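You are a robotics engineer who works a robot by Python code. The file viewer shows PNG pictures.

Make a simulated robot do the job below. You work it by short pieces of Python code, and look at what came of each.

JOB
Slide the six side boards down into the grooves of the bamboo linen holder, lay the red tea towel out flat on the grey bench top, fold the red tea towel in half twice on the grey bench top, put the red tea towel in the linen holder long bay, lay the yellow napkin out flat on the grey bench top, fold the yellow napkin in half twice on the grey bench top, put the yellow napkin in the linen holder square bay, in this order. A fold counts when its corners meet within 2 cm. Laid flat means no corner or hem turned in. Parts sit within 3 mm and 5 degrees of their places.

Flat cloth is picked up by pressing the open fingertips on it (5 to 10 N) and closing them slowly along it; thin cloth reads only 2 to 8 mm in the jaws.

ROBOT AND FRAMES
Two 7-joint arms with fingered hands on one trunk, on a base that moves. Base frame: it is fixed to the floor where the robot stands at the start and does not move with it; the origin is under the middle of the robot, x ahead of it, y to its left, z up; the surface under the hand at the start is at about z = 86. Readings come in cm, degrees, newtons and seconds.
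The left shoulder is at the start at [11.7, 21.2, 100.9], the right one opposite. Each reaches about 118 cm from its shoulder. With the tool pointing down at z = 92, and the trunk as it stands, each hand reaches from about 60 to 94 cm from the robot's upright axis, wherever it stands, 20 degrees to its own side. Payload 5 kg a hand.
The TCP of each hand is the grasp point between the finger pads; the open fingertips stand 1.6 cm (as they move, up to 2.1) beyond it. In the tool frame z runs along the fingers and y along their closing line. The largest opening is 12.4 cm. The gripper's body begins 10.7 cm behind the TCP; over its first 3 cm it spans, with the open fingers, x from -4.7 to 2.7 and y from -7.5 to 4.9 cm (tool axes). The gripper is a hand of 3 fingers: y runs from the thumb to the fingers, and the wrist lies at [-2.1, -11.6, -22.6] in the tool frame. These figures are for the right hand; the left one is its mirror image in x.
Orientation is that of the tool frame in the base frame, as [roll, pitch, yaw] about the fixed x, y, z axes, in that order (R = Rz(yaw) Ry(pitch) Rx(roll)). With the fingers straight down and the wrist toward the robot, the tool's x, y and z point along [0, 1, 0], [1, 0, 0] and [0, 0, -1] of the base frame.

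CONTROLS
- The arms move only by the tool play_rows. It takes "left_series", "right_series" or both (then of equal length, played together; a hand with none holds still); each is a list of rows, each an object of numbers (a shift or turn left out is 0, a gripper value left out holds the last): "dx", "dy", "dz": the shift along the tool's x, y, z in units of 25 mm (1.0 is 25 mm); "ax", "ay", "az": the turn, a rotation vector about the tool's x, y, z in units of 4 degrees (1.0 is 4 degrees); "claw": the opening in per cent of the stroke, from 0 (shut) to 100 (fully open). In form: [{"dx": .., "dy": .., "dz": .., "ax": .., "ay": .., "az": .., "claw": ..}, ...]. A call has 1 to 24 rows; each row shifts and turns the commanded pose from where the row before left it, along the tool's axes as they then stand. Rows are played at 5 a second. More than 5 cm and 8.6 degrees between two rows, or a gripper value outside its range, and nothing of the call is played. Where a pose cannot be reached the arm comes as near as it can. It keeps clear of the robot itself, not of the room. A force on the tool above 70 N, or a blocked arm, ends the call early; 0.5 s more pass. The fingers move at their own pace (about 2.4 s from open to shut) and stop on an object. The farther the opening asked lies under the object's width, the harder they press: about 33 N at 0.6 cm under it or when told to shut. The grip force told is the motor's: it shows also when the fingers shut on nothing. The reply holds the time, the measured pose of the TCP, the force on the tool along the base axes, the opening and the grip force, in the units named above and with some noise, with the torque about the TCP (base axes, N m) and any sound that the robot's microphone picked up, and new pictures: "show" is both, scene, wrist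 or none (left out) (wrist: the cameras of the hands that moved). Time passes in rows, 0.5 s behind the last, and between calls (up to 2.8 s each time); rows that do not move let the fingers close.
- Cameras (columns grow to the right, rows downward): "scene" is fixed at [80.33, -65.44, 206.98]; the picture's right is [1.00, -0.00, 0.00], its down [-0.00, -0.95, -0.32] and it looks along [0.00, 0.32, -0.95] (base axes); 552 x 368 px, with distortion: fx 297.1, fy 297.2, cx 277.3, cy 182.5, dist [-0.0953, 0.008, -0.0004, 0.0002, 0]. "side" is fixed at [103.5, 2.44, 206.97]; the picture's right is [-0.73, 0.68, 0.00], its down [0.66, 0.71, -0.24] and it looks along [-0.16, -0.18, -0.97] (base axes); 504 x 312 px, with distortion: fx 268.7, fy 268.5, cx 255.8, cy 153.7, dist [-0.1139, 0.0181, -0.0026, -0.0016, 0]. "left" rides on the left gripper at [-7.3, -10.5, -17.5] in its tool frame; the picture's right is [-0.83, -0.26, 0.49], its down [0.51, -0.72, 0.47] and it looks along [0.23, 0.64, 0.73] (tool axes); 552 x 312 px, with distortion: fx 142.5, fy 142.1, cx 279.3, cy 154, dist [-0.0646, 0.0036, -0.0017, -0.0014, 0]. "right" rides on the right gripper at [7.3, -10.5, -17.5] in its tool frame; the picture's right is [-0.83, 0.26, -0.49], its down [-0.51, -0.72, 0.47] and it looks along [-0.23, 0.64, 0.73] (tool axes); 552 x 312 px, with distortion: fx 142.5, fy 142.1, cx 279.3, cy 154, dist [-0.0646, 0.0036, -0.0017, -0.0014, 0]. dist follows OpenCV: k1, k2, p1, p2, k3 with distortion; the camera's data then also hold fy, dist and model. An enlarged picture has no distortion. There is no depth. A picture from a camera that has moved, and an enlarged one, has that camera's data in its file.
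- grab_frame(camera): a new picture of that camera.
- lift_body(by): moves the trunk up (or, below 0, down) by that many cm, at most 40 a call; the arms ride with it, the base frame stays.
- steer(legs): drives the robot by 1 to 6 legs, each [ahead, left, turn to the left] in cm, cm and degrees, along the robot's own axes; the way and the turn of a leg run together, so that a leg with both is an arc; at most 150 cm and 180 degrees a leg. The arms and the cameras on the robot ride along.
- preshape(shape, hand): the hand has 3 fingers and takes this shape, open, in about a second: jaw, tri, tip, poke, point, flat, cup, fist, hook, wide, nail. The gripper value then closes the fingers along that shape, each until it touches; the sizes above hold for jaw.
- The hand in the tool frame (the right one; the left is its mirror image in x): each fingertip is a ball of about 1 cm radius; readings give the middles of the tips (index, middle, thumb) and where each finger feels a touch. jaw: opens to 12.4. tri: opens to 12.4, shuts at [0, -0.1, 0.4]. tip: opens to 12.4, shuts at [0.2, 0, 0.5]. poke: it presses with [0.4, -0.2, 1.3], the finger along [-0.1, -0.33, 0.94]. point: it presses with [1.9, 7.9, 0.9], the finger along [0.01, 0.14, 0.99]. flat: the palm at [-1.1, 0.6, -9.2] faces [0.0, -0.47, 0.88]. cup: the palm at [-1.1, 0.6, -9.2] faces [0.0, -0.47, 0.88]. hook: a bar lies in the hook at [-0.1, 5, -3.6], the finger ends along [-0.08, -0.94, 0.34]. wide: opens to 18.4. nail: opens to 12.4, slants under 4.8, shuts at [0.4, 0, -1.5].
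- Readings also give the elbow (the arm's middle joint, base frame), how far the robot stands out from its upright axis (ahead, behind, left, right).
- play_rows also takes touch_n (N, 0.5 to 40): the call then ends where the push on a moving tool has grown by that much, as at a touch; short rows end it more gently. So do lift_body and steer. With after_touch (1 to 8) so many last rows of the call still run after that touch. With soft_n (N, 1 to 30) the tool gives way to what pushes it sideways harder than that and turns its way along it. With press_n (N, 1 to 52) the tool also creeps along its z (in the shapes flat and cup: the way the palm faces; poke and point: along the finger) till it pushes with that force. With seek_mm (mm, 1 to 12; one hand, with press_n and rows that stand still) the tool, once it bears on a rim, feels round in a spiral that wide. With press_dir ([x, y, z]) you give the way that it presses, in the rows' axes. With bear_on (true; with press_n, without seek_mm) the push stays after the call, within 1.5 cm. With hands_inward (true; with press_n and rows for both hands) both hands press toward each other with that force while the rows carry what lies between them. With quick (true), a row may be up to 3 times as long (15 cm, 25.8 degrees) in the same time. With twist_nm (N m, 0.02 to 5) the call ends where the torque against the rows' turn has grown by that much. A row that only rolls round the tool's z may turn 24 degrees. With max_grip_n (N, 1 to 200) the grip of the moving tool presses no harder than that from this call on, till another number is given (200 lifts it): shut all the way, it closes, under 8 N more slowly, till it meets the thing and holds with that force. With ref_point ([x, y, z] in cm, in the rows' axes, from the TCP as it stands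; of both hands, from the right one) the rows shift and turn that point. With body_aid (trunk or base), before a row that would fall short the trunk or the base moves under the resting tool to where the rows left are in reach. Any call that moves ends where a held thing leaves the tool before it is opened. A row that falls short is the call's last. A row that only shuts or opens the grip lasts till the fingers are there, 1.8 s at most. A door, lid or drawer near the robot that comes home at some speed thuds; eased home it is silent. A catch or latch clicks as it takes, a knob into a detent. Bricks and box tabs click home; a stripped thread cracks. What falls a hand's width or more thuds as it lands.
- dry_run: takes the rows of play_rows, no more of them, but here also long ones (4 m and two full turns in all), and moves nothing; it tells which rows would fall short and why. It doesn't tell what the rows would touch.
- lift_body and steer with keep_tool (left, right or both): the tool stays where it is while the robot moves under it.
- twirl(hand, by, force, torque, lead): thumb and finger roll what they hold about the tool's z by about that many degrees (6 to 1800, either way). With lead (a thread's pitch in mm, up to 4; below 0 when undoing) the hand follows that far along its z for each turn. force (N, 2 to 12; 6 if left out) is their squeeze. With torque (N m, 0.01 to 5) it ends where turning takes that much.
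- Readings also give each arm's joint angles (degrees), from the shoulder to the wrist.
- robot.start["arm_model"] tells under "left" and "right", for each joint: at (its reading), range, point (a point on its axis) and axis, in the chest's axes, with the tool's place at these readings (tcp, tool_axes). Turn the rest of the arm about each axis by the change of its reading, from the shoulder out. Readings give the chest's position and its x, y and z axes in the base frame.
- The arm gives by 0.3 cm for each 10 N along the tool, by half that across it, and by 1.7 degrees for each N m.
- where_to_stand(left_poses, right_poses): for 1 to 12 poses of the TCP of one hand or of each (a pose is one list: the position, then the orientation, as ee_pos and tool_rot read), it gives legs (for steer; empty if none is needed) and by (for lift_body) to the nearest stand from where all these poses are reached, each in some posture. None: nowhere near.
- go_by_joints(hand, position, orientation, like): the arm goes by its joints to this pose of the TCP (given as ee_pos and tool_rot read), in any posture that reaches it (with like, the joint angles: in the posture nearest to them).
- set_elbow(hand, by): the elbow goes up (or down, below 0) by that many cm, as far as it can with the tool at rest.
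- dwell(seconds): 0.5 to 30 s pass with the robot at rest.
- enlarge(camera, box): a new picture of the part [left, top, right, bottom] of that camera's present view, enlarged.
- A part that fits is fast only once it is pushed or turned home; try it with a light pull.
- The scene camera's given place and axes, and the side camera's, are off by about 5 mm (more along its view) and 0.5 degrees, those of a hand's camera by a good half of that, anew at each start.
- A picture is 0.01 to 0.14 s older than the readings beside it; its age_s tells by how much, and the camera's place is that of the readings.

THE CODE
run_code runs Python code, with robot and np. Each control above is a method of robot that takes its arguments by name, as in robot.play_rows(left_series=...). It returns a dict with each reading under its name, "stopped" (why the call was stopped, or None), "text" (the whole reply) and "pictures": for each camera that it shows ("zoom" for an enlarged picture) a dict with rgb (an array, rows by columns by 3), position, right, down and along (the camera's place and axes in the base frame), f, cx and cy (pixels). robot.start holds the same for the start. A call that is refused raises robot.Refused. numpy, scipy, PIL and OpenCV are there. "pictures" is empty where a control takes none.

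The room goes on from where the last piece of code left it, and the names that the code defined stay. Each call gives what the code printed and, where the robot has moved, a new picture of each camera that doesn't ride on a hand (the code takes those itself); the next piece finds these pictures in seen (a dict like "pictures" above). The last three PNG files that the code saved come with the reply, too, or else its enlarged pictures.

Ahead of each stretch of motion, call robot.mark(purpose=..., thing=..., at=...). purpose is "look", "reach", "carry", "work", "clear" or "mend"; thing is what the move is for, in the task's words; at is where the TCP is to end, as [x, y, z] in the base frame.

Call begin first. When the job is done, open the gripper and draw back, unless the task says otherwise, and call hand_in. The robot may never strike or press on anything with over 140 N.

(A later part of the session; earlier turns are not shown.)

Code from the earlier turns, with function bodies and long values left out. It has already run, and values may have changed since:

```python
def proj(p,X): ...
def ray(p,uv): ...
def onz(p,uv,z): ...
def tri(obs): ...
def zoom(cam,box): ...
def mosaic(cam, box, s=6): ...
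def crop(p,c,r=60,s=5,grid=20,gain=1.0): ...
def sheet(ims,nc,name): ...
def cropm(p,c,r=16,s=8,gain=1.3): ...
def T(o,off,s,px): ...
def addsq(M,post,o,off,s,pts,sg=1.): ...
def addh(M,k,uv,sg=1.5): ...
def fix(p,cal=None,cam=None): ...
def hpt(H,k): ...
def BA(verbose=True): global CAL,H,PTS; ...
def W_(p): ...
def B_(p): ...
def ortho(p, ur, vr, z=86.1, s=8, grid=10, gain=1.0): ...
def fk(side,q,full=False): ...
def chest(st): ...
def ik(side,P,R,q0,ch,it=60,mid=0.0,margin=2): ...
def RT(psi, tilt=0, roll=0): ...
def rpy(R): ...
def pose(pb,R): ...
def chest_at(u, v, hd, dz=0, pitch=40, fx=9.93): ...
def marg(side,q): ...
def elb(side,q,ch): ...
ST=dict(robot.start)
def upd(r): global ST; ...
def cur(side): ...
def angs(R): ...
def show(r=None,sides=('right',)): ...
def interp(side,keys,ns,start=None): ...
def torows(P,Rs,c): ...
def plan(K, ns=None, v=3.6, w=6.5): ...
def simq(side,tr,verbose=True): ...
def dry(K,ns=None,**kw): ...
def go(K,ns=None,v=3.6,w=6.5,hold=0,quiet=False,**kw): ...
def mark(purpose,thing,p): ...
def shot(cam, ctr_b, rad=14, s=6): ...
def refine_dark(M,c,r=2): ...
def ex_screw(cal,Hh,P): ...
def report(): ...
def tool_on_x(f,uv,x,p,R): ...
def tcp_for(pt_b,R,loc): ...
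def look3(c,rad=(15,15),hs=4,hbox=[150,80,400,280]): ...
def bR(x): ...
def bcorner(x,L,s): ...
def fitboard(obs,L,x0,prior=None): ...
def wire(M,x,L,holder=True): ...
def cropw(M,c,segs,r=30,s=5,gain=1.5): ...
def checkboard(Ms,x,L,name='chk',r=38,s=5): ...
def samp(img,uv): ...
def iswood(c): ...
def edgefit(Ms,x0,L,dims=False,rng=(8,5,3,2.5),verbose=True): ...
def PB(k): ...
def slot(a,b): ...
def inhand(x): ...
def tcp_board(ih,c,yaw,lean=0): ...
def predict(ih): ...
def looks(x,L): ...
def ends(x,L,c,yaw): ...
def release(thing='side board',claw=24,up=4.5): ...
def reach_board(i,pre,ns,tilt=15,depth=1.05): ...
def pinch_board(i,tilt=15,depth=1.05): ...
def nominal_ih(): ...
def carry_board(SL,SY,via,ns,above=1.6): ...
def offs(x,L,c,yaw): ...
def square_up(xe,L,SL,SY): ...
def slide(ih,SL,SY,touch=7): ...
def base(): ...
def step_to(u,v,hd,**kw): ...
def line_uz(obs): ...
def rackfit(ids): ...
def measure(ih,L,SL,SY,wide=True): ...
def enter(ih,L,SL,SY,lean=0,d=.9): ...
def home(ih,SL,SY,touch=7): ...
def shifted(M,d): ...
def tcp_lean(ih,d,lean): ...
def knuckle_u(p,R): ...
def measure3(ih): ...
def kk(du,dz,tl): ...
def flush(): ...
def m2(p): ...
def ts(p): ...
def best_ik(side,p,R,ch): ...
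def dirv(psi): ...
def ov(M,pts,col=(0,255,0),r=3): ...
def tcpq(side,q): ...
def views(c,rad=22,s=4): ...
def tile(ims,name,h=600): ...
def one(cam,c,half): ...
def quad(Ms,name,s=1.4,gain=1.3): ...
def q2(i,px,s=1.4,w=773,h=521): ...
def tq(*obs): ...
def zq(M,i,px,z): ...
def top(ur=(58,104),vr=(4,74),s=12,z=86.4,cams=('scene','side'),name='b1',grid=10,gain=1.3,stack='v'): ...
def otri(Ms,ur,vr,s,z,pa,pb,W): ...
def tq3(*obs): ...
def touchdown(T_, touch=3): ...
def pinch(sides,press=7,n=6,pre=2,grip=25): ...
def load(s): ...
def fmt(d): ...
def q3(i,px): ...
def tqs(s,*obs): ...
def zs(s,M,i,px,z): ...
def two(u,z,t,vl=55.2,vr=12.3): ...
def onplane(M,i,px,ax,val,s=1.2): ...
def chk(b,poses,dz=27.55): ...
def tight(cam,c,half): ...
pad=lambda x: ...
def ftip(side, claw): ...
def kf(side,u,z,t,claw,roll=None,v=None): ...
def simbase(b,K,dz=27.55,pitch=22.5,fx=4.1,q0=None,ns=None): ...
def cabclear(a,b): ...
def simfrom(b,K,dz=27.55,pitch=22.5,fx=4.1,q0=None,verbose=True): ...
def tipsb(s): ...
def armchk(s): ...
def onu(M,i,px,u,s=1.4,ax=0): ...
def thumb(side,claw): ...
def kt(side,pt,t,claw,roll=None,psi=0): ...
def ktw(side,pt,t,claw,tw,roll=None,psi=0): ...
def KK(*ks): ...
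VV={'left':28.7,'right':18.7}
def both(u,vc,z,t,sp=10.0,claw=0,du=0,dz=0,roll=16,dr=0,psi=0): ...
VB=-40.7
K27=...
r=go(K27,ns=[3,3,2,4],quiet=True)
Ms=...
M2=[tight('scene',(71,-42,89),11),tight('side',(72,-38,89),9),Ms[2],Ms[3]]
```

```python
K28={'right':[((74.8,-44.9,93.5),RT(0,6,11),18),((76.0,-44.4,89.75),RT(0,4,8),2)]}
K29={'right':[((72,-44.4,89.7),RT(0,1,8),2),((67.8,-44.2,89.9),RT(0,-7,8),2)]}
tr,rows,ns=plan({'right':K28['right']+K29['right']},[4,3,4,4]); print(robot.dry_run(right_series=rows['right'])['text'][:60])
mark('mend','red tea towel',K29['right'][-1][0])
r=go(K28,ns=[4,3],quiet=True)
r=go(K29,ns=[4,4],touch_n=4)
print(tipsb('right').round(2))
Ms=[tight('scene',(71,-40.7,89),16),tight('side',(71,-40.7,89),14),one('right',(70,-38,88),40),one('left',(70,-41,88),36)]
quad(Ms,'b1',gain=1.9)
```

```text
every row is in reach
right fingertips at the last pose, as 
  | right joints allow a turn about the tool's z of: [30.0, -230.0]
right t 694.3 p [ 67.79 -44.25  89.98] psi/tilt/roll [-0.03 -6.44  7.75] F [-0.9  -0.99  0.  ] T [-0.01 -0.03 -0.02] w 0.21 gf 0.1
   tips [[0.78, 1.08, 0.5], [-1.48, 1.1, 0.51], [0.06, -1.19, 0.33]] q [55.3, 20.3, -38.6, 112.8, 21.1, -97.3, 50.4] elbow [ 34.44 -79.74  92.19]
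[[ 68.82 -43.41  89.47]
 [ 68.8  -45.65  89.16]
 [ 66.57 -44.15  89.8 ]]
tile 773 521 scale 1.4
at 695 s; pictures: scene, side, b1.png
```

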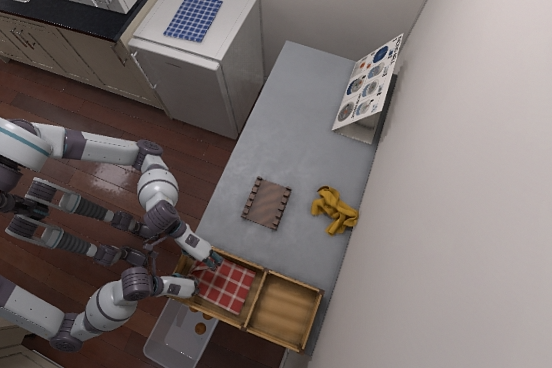

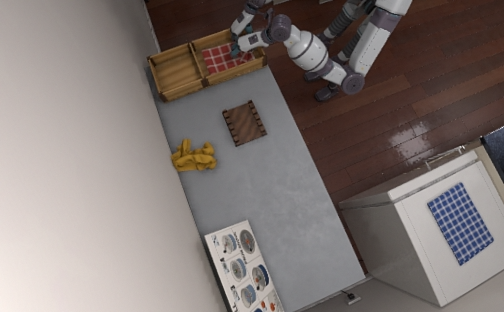

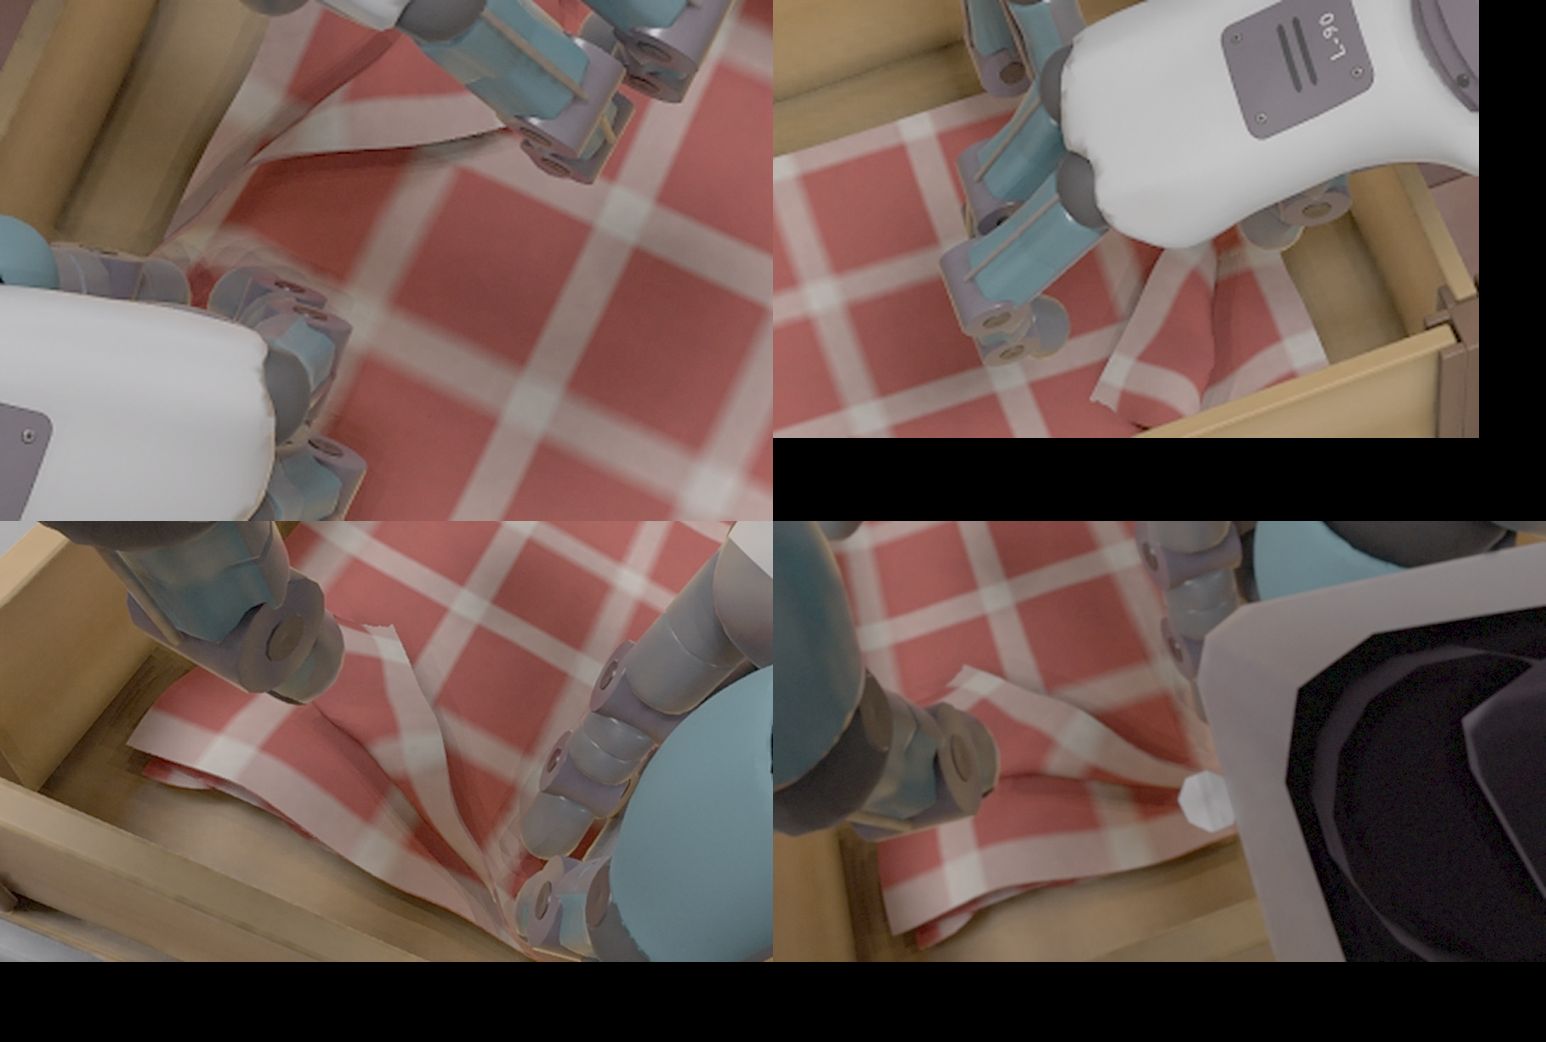

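```python
print('hem s2',tqs(1.4,(Ms[0],0,(335,152)),(Ms[2],2,(442,752)),(Ms[3],3,(1100,722))))
print('corner',tqs(1.4,(Ms[1],1,(1092,400)),(Ms[2],2,(393,626)),(Ms[3],3,(965,665))))
print('crease left',zs(1.4,Ms[1],1,(1200,415),88.3),zs(1.4,Ms[1],1,(1215,300),88.3), zs(1.4,Ms[0],0,(395,35),88.3),zs(1.4,Ms[0],0,(300,125),88.3))
print('B corner',tqs(1.4,(Ms[2],2,(127,746)),(Ms[3],3,(895,933))))
for s in VV: p,R=cur(s); print(s,p+B_(R@np.array([7.3 if s=='right' else -7.3,-10.5,-17.5])))
```

```text
hem s2 (array([ 69.41, -39.44,  89.94]), array([0.35, 0.16, 0.36]))
corner (array([ 74.  , -36.15,  87.76]), array([0.21, 0.1 , 0.3 ]))
crease left [ 70.81 -33.74  88.3 ] [ 68.72 -37.64  88.3 ] [ 69.17 -36.09  88.3 ] [ 67.89 -38.92  88.3 ]
B corner (array([ 66.2 , -32.14,  89.03]), array([0.21, 0.21]))
left [ 58.71 -37.85 113.13]
right [ 59.41 -39.37 109.37]
at 695 s; pictures: none, as the robot has not moved
```

```python
K30={'right':[((69.0,-44.4,92.0),RT(0,-3,10),2),((73.6,-42.3,91.6),RT(0,3,9),2),((74.4,-41.1,89.7),RT(0,4,8),2)],
     'left':[((71.3,-34.5,99),RT(0,8,-17),52),((72,-27,104),RT(0,10,-14),52),((72,-20,106),RT(0,12,-8),52)]}
K31={'right':[((71.2,-39.0,89.65),RT(0,2,8),2),((69.2,-36.6,89.7),RT(0,-3,7),2),((67.8,-34.3,89.9),RT(0,-7,6),2)]}
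tr,rows,ns=plan(K30,[3,3,3]); print(robot.dry_run(right_series=rows['right'],left_series=rows['left'])['text'][:60])
mark('mend','red tea towel',K31['right'][-1][0])
r=go(K30,ns=[3,3,3],quiet=True)
r=go(K31,ns=[3,3,3],touch_n=4)
print(tipsb('right').round(2))
Ms=[tight('scene',(71,-38.7,89),16),tight('side',(71,-40.7,89),14),one('right',(69,-35,88),40),one('left',(70,-41,88),36)]
quad(Ms,'b1',gain=1.9)
```

```text
every row is in reach
left fingertips at the last pose, as n
  | right joints allow a turn about the tool's z of: [70.0, -230.0]
right t 701.2 p [ 67.75 -34.23  89.94] psi/tilt/roll [-0.22 -7.07  5.54] F [-0.66  0.6  -0.3 ] T [-0.04 -0.01  0.  ] w 0.21 gf 0.0
   tips [[0.78, 1.08, 0.5], [-1.48, 1.1, 0.51], [0.06, -1.19, 0.33]] q [61.3, 11.9, -47.4, 106.0, 16.9, -100.0, 55.8] elbow [ 38.41 -72.43  93.24]
[[ 68.77 -33.4   89.39]
 [ 68.76 -35.65  89.16]
 [ 66.53 -34.13  89.77]]
tile 773 521 scale 1.4
at 701 s; pictures: scene, side, b1.png
```

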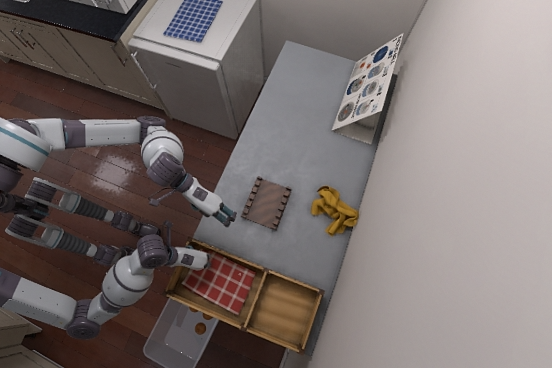

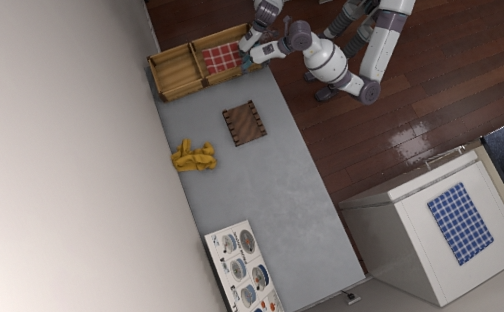

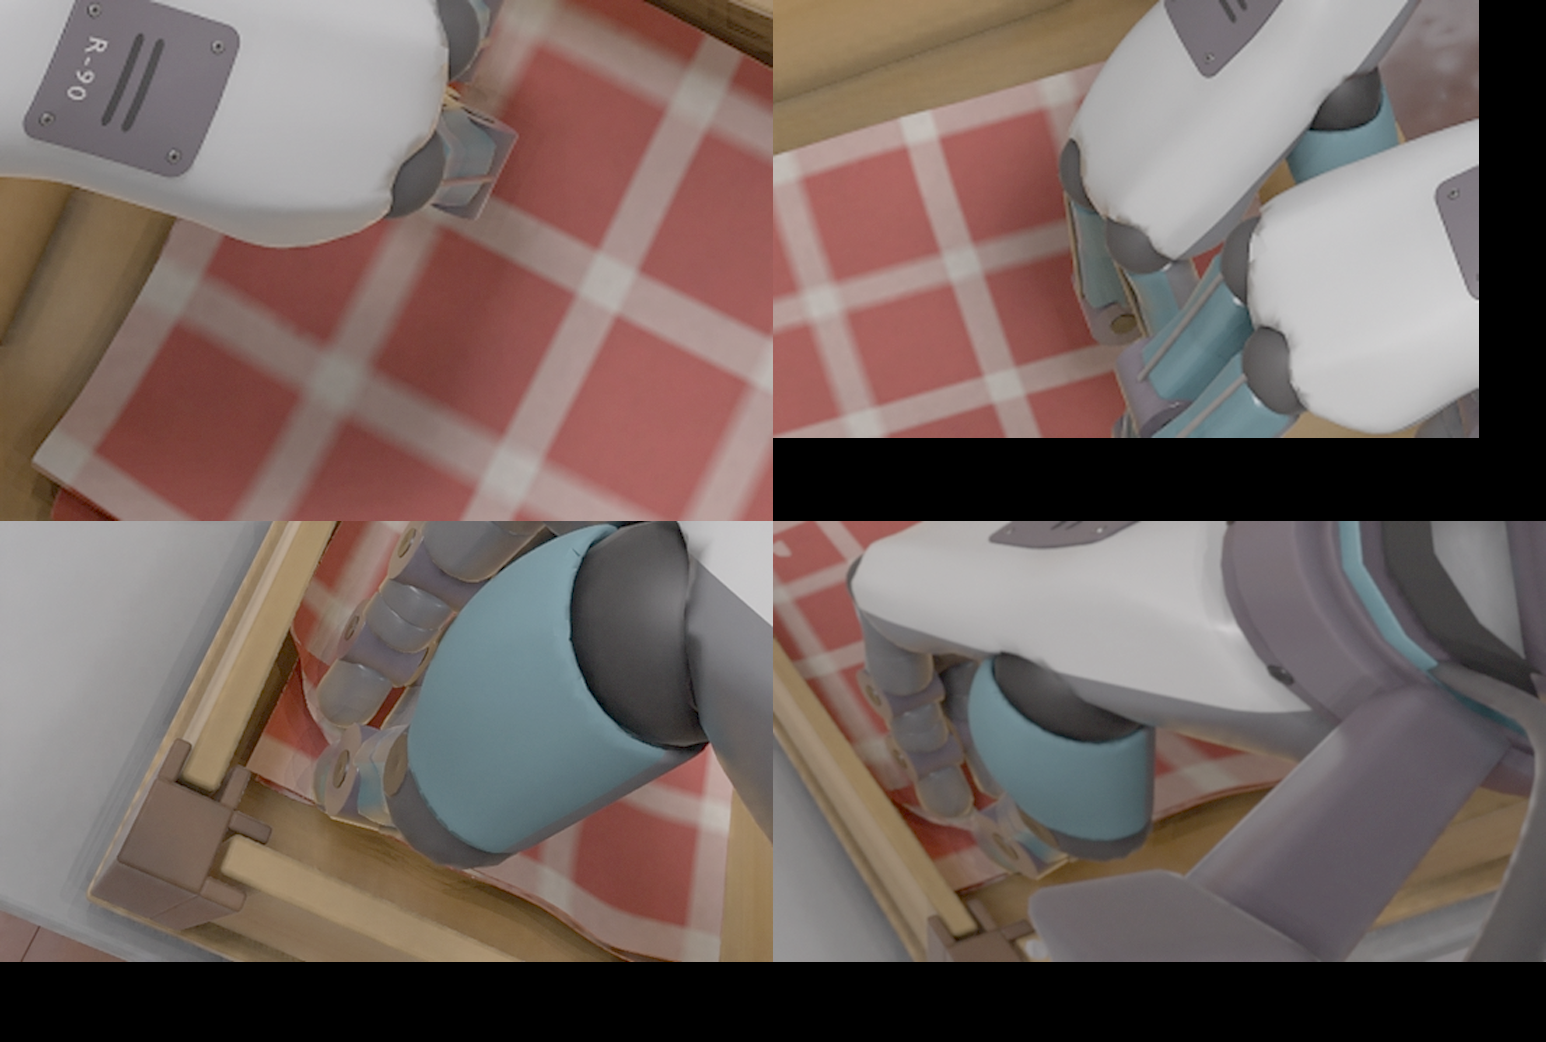

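```python
Ms=[tight('right',(68,-32.7,89),14),tight('left',(68,-32.7,89),10),tight('scene',(68,-32.5,89),7),tight('side',(68,-32.5,89),7)]
quad(Ms,'b1',gain=2.0)
```

```text
tile 773 521 scale 1.4
at 701 s; pictures: b1.png
```

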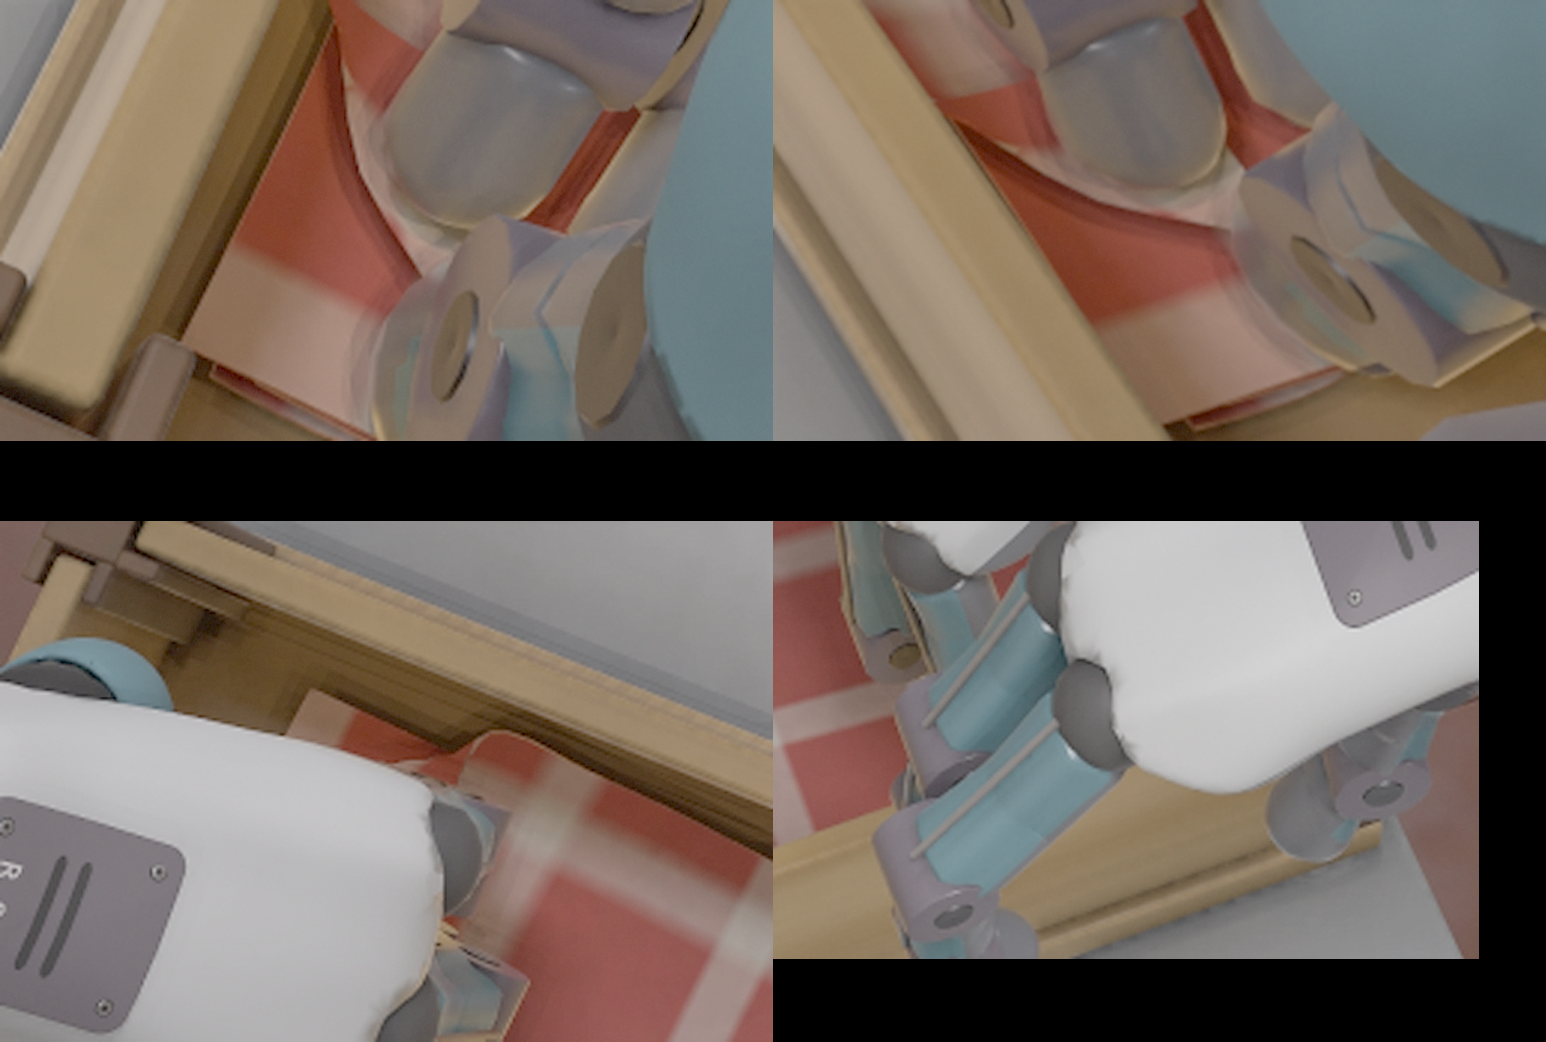

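```python
K32={'right':[((68.3,-34.6,92.5),RT(0,-5,6),2),((70.5,-41,97),RT(0,6,8),20)]}
mark('clear','red tea towel',K32['right'][-1][0])
r=go(K32,ns=[3,4],quiet=True)
Ms=[tight('right',(68,-33,88.5),14),tight('left',(68,-33,88.5),10),tight('scene',(68,-33.5,88.5),7),tight('side',(68,-33.5,88.5),7)]
quad(Ms,'b1',gain=2.0)
```

```text
tile 773 521 scale 1.4
at 703 s; pictures: scene, side, b1.png
```

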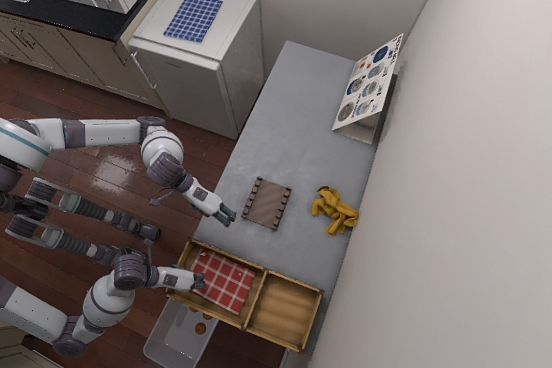

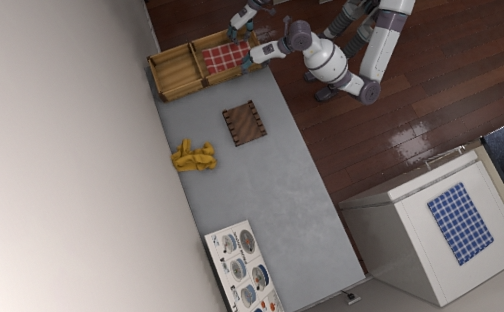

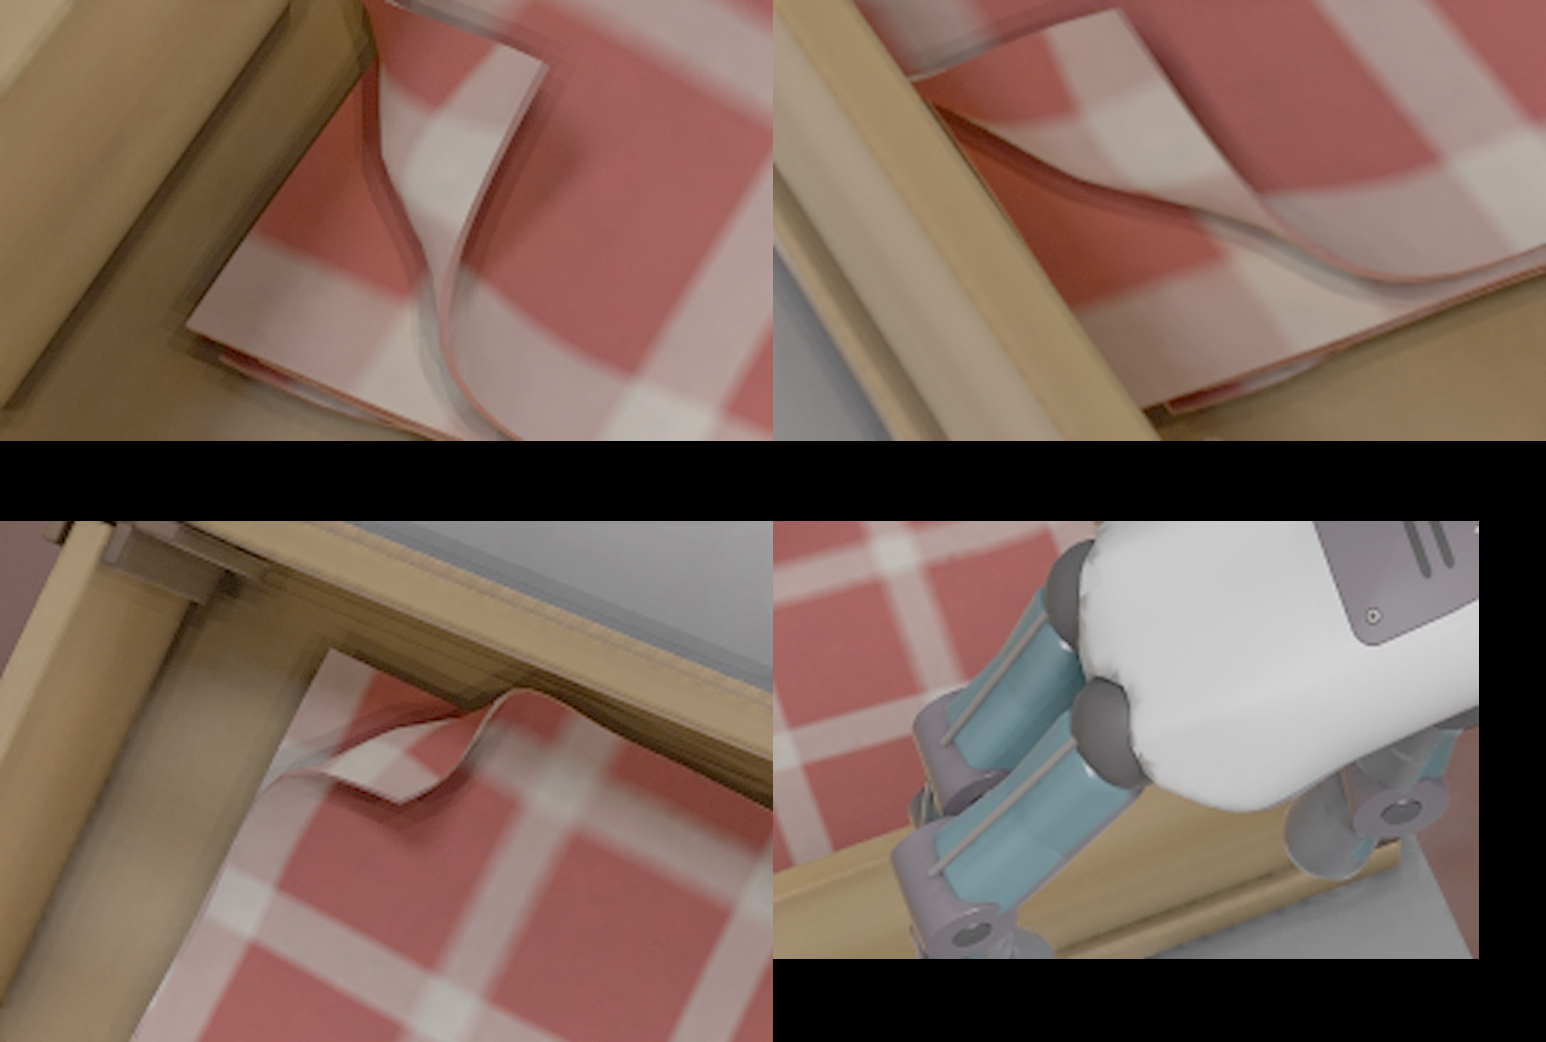

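```python
print('tip',tqs(1.4,(Ms[0],0,(545,66)),(Ms[1],1,(1115,10)),(Ms[2],2,(401,803))))
print('B',tqs(1.4,(Ms[0],0,(188,328)),(Ms[2],2,(331,650))))
print('x lying',tqs(1.4,(Ms[0],0,(655,415)),(Ms[1],1,(1510,185)),(Ms[2],2,(235,905))))
print('hinge',zs(1.4,Ms[2],2,(470,712),88.2),zs(1.4,Ms[2],2,(270,785),88.2))
```

```text
tip (array([ 69.5 , -33.8 ,  90.25]), array([0.01, 0.07, 0.08]))
B (array([ 66.24, -31.56,  87.78]), array([0.06, 0.06]))
x lying (array([ 66.87, -36.71,  88.64]), array([0.1 , 0.1 , 0.06]))
hinge [ 69.55 -31.6   88.2 ] [ 66.36 -34.4   88.2 ]
at 703 s; pictures: none, as the robot has not moved
```

```python
def ki(pt,t=8,claw=95,roll=-3,psi=0,side='right'):
    R=RT(psi,t,roll); return (tcp_for(pt,R,(0.9 if side=='right' else -0.9,1+0.0612*claw,0.45)),R,claw)
K33={'right':[ki((72.3,-37.5,99),claw=70),ki((72.0,-36.0,96.5)),ki((71.9,-35.8,89.2))]}
K34={'right':[ki((69.4,-33.7,89.05)),ki((66.8,-32.5,88.9))]}
tr,rows,ns=plan({'right':K33['right']+K34['right']},[7,4,5,3,3]); print(robot.dry_run(right_series=rows['right'])['text'][:60])
mark('mend','red tea towel',K34['right'][-1][0])
r=go(K33,ns=[7,4,5],quiet=True); print(r['stopped'],tipsb('right').round(2))
r=go(K34,ns=[3,3],touch_n=4)
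print(tipsb('right').round(2))
Ms=[tight('right',(67,-33,88.5),14),tight('left',(67,-33,88.5),10),tight('scene',(68,-33.5,88.5),7),tight('side',(68,-33.5,88.5),7)]
quad(Ms,'b1',gain=2.0)
```

```text
every row is in reach
right fingertips at the last pose, as 
None [[ 71.89 -35.7   89.07]
 [ 71.69 -38.19  89.29]
 [ 58.1  -36.61  87.31]]
  | right joints allow a turn about the tool's z of: [60.0, -200.0]
right t 709.7 p [ 60.   -33.37  88.52] psi/tilt/roll [-0.3   7.79 -2.93] F [ 1.01 -2.61  1.6 ] T [ 0.12  0.06 -0.1 ] w 11.54 gf 0.2
   tips [[0.82, 6.95, 0.43], [-1.58, 6.73, 0.39], [0.03, -7.0, 0.3]] q [57.8, 13.7, -61.4, 117.6, -3.8, -104.7, 61.3] elbow [ 35.72 -73.46  91.5 ]
[[ 66.95 -32.61  89.  ]
 [ 66.7  -35.    89.13]
 [ 53.1  -33.32  87.27]]
tile 773 521 scale 1.4
at 710 s; pictures: scene, side, b1.png
```

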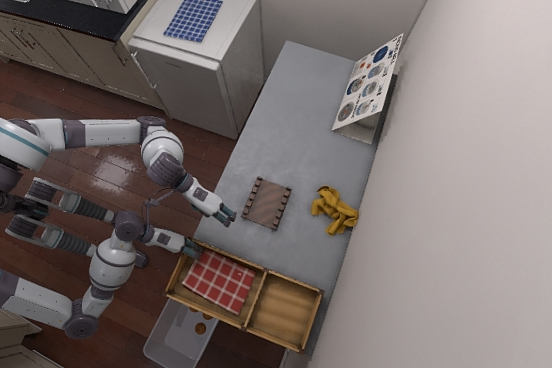

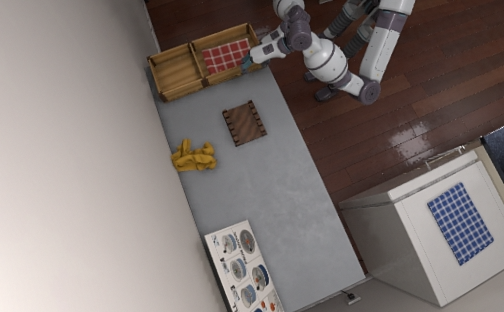

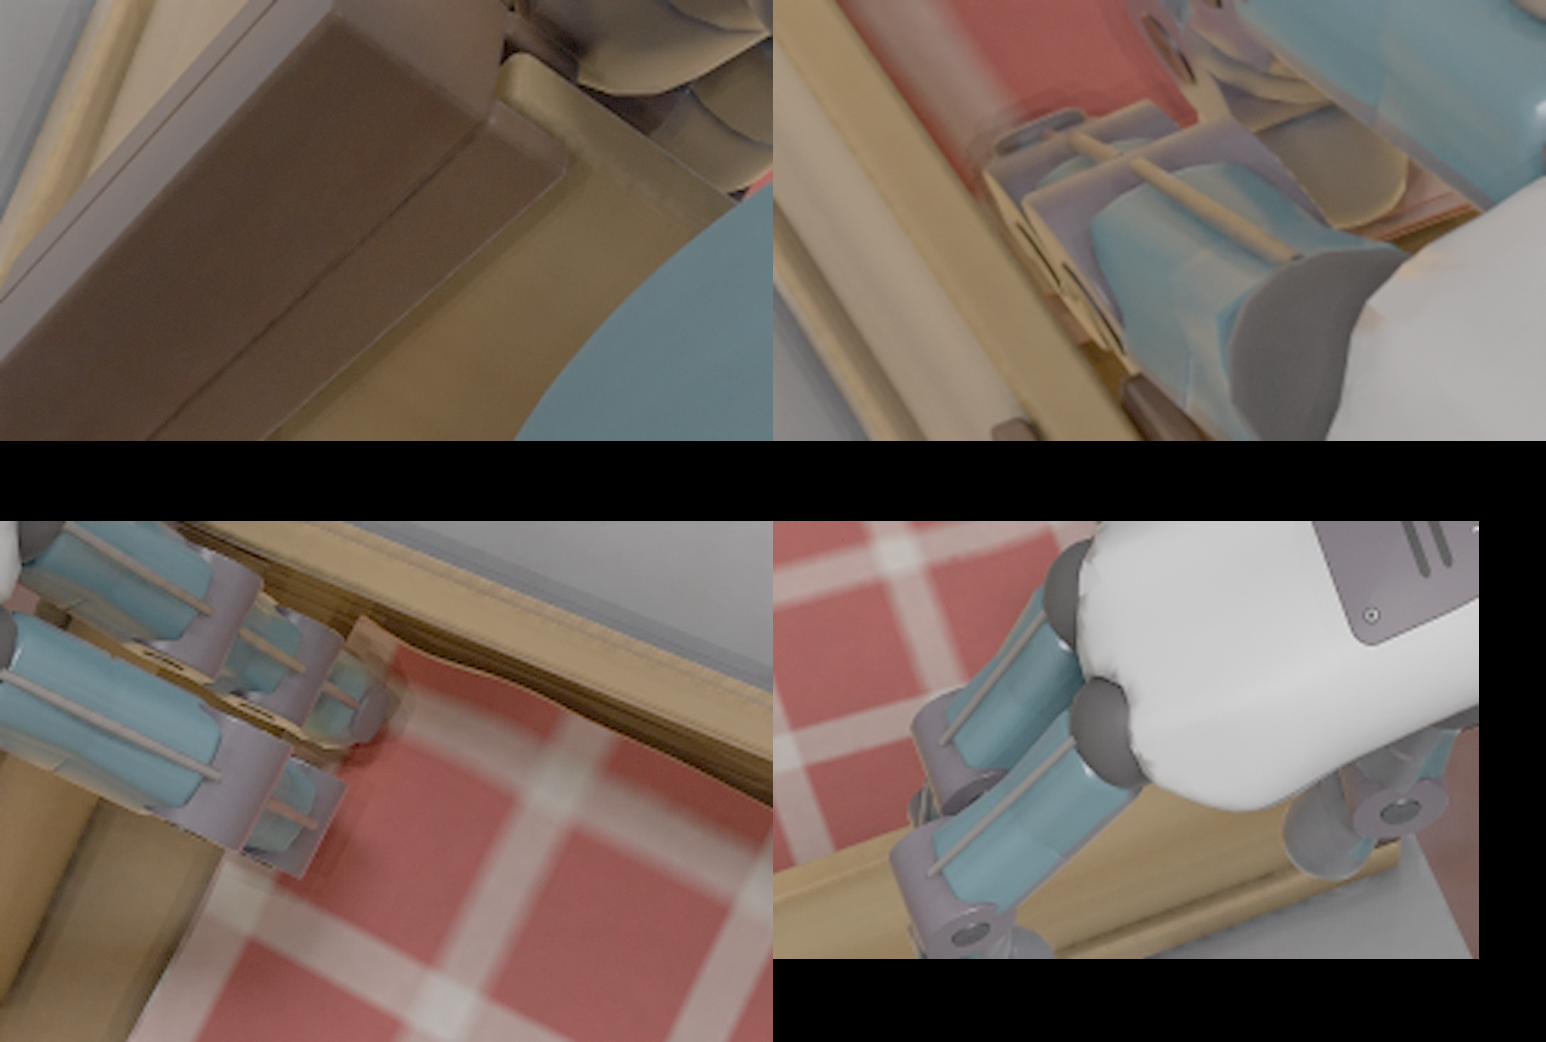

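```python
K35={'right':[ki((67.6,-33.0,89.5)),ki((68.3,-33.2,89.2)),ki((68.3,-33.2,88.45))]}
r=go(K35,ns=[2,2,3],hold=1,quiet=True); print(tipsb('right').round(2),B_(ST['right_force']).round(1))
K36={'right':[ki((68.6,-33.6,91)),ki((70,-36,98)),((71,-42,99),RT(0,14,10),60)]}
mark('clear','red tea towel',K36['right'][-1][0])
r=go(K36,ns=[2,3,5],quiet=True)
Ms=[tight('right',(67,-33,88.5),14),tight('left',(67,-33,88.5),10),tight('scene',(68,-33.5,88.5),7),tight('scene',(78,-40.7,88.5),28)]
quad(Ms,'b1',gain=2.0)
```

```text
[[ 68.37 -33.15  88.67]
 [ 68.44 -35.63  88.91]
 [ 54.69 -34.05  86.81]] [-0.7  0.4  1.1]
tile 773 521 scale 1.4
at 714 s; pictures: scene, side, b1.png
```

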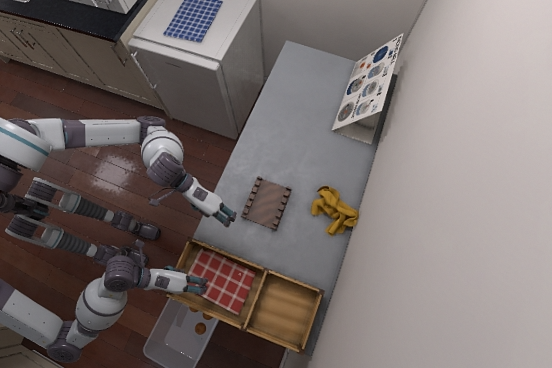

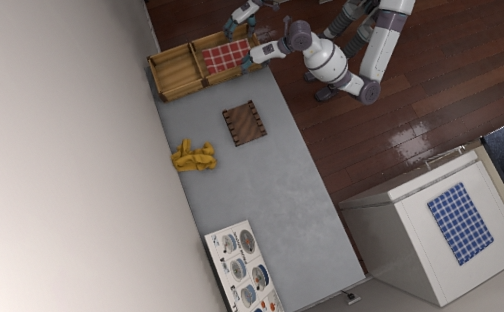

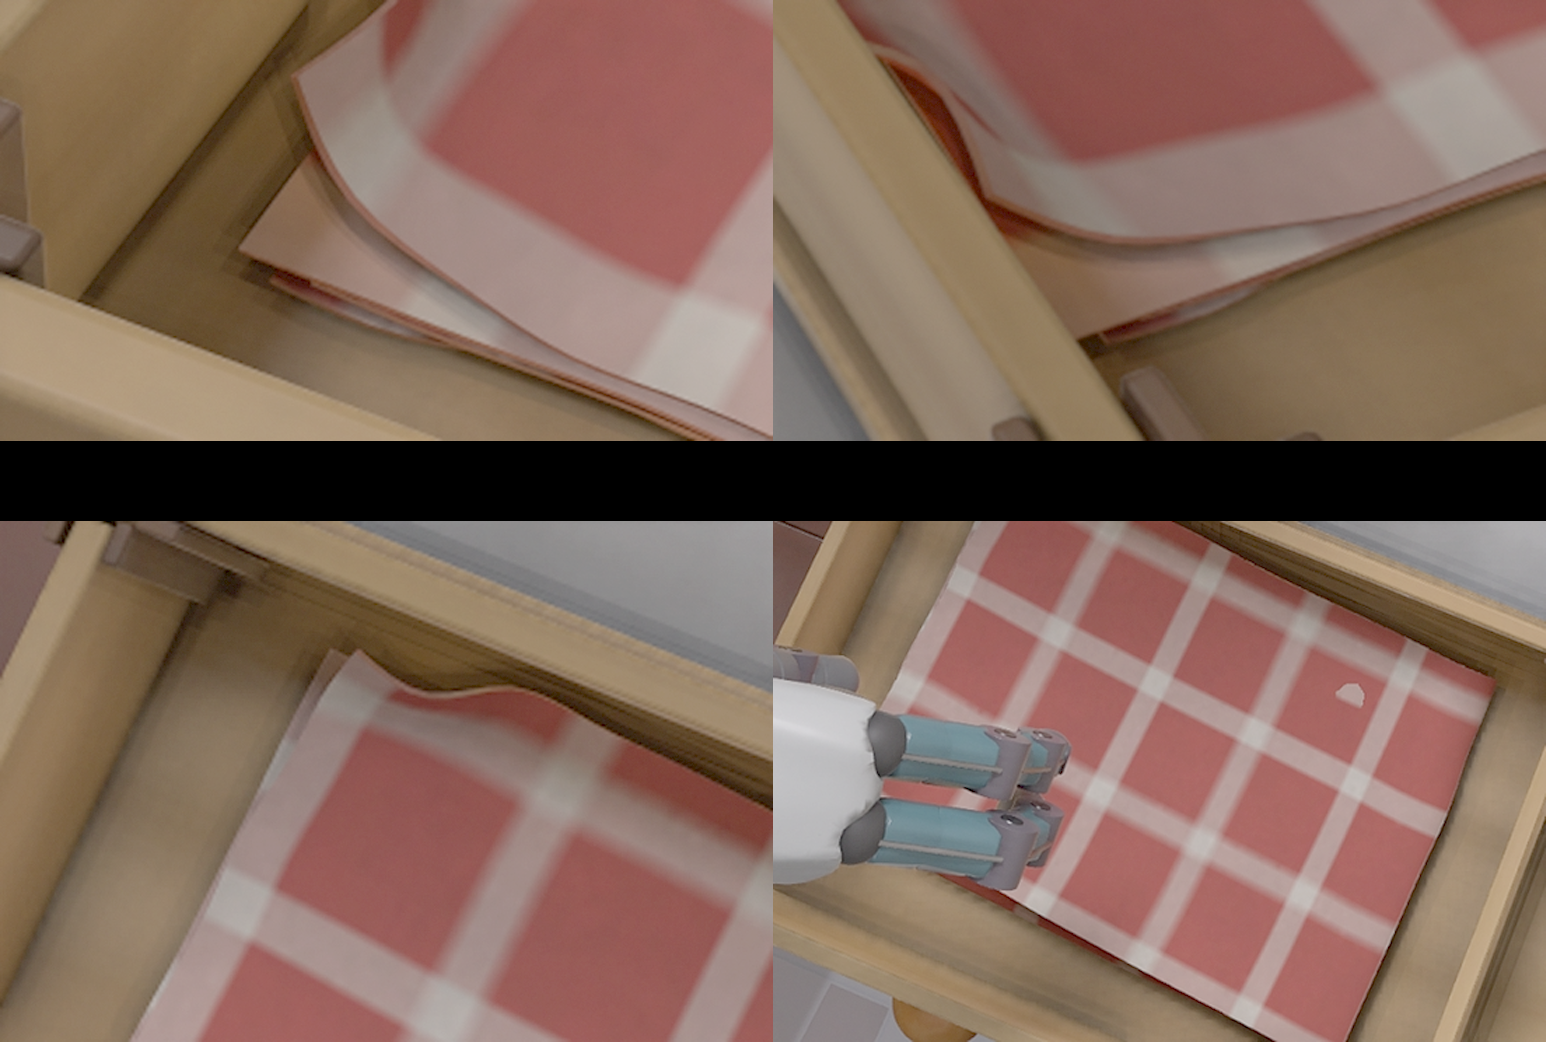

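```python
A=tqs(1.4,(Ms[0],0,(294,76)),(Ms[1],1,(985,198)),(Ms[2],2,(358,650))); print('A',A)
print('A2',tqs(1.4,(Ms[0],0,(294,76)),(Ms[2],2,(358,650))))
print('B',tqs(1.4,(Ms[0],0,(240,250)),(Ms[2],2,(331,650))))
print('D',zs(1.4,Ms[0],0,(270,281),87.5))
```

```text
A (array([ 67.3 , -31.4 ,  89.84]), array([0.07, 0.05, 0.09]))
A2 (array([ 67.33, -31.38,  89.83]), array([0.08, 0.08]))
B (array([ 66.25, -31.57,  87.77]), array([0.07, 0.07]))
D [ 66.18 -32.07  87.5 ]
at 714 s; pictures: none, as the robot has not moved
```

```python
kw=dict(t=3,roll=4)
K37={'right':[ki((70.5,-35.5,98),claw=72,**kw),ki((69.3,-33.8,93),claw=72,**kw),ki((68.8,-33.4,89.7),claw=70,**kw)]}
K38={'right':[ki((67.3,-32.4,89.35),claw=62,**kw),ki((66.5,-31.9,88.95),claw=58,**kw),ki((66.45,-31.9,88.4),claw=58,**kw)]}
tr,rows,ns=plan({'right':K37['right']+K38['right']},[4,3,3,3,3,3]); print(robot.dry_run(right_series=rows['right'])['text'][:200]); simq('right',tr['right'])
mark('mend','red tea towel',K38['right'][-1][0])
r=go(K37,ns=[4,3,3],quiet=True); print(r['stopped'],tipsb('right').round(2))
r=go(K38,ns=[3,3,3],hold=1,touch_n=8)
print(tipsb('right').round(2))
Ms=[tight('right',(67,-33,88.5),14),tight('left',(67,-33,88.5),10),tight('scene',(68,-33.5,88.5),7),tight('side',(68,-33.5,88.5),7)]
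quad(Ms,'b1',gain=2.0)
```

```text
every row is in reach
right fingertips at the last pose, as now bent (base frame): [[50.8, -53.8, 88.4], [50.0, -56.1, 88.3], [41.3, -51.0, 88.0]]
right sim: max err 0.00 min margin 11 elbow zmin 95 end q [ 77.  22. -77. 116.  19. -95.  84.] elbow [ 44.74 -80.02 103.04]
None [[ 68.89 -33.31  89.74]
 [ 68.74 -35.69  89.65]
 [ 58.07 -34.07  89.22]]
  | right joints allow a turn about the tool's z of: [60.0, -220.0]
right t 718.6 p [ 61.95 -32.84  88.86] psi/tilt/roll [-0.25  3.59  4.01] F [0.34 0.78 6.3 ] T [-0.09 -0.31  0.02] w 7.21 gf 0.1
   tips [[0.85, 4.55, 0.51], [-1.46, 4.62, 0.39], [0.0, -4.6, 0.42]] q [56.8, 13.9, -55.6, 116.0, 3.4, -99.5, 61.4] elbow [ 35.06 -73.83  90.96]
[[ 66.52 -31.98  88.7 ]
 [ 66.58 -34.29  88.66]
 [ 57.38 -32.79  88.15]]
tile 773 521 scale 1.4
at 719 s; pictures: scene, side, b1.png
```

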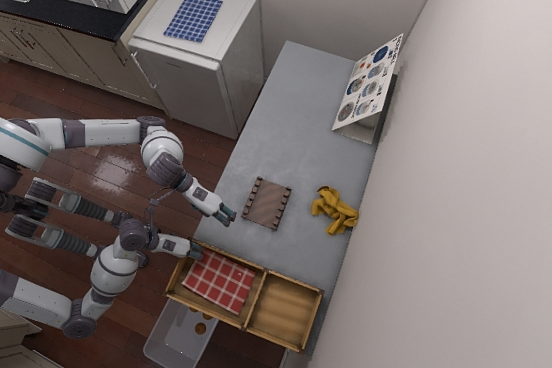

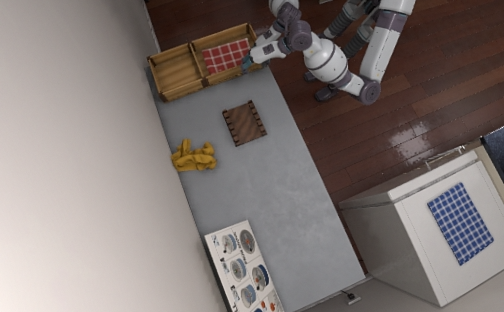

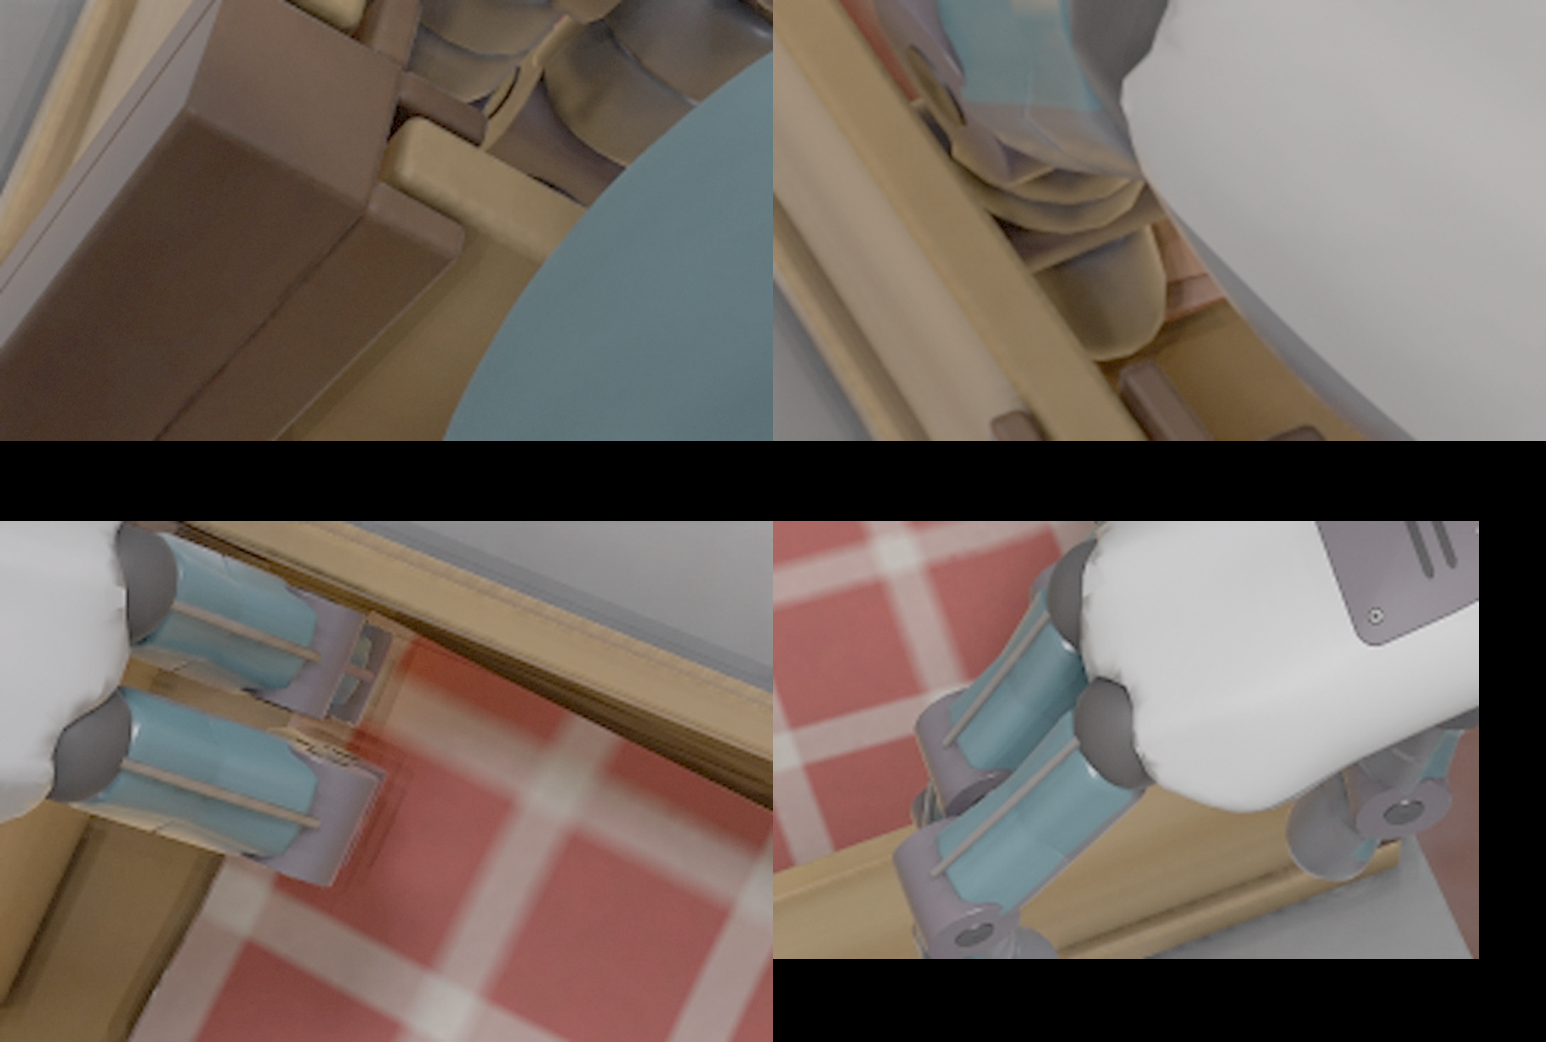

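```python
K39={'right':[ki((66.7,-32.2,90.8),claw=58,**kw),ki((67.5,-33.5,97),claw=58,**kw),((69,-41,99.5),RT(0,14,10),58)]}
mark('clear','red tea towel',K39['right'][-1][0])
r=go(K39,ns=[3,3,4],quiet=True)
Ms=[tight('right',(67,-33,88.5),14),tight('left',(67,-33,88.5),10),tight('scene',(68,-33.5,88.5),7),tight('scene',(78,-40.7,88.5),28)]
quad(Ms,'b1',gain=2.0)
```

```text
tile 773 521 scale 1.4
at 721 s; pictures: scene, side, b1.png
```

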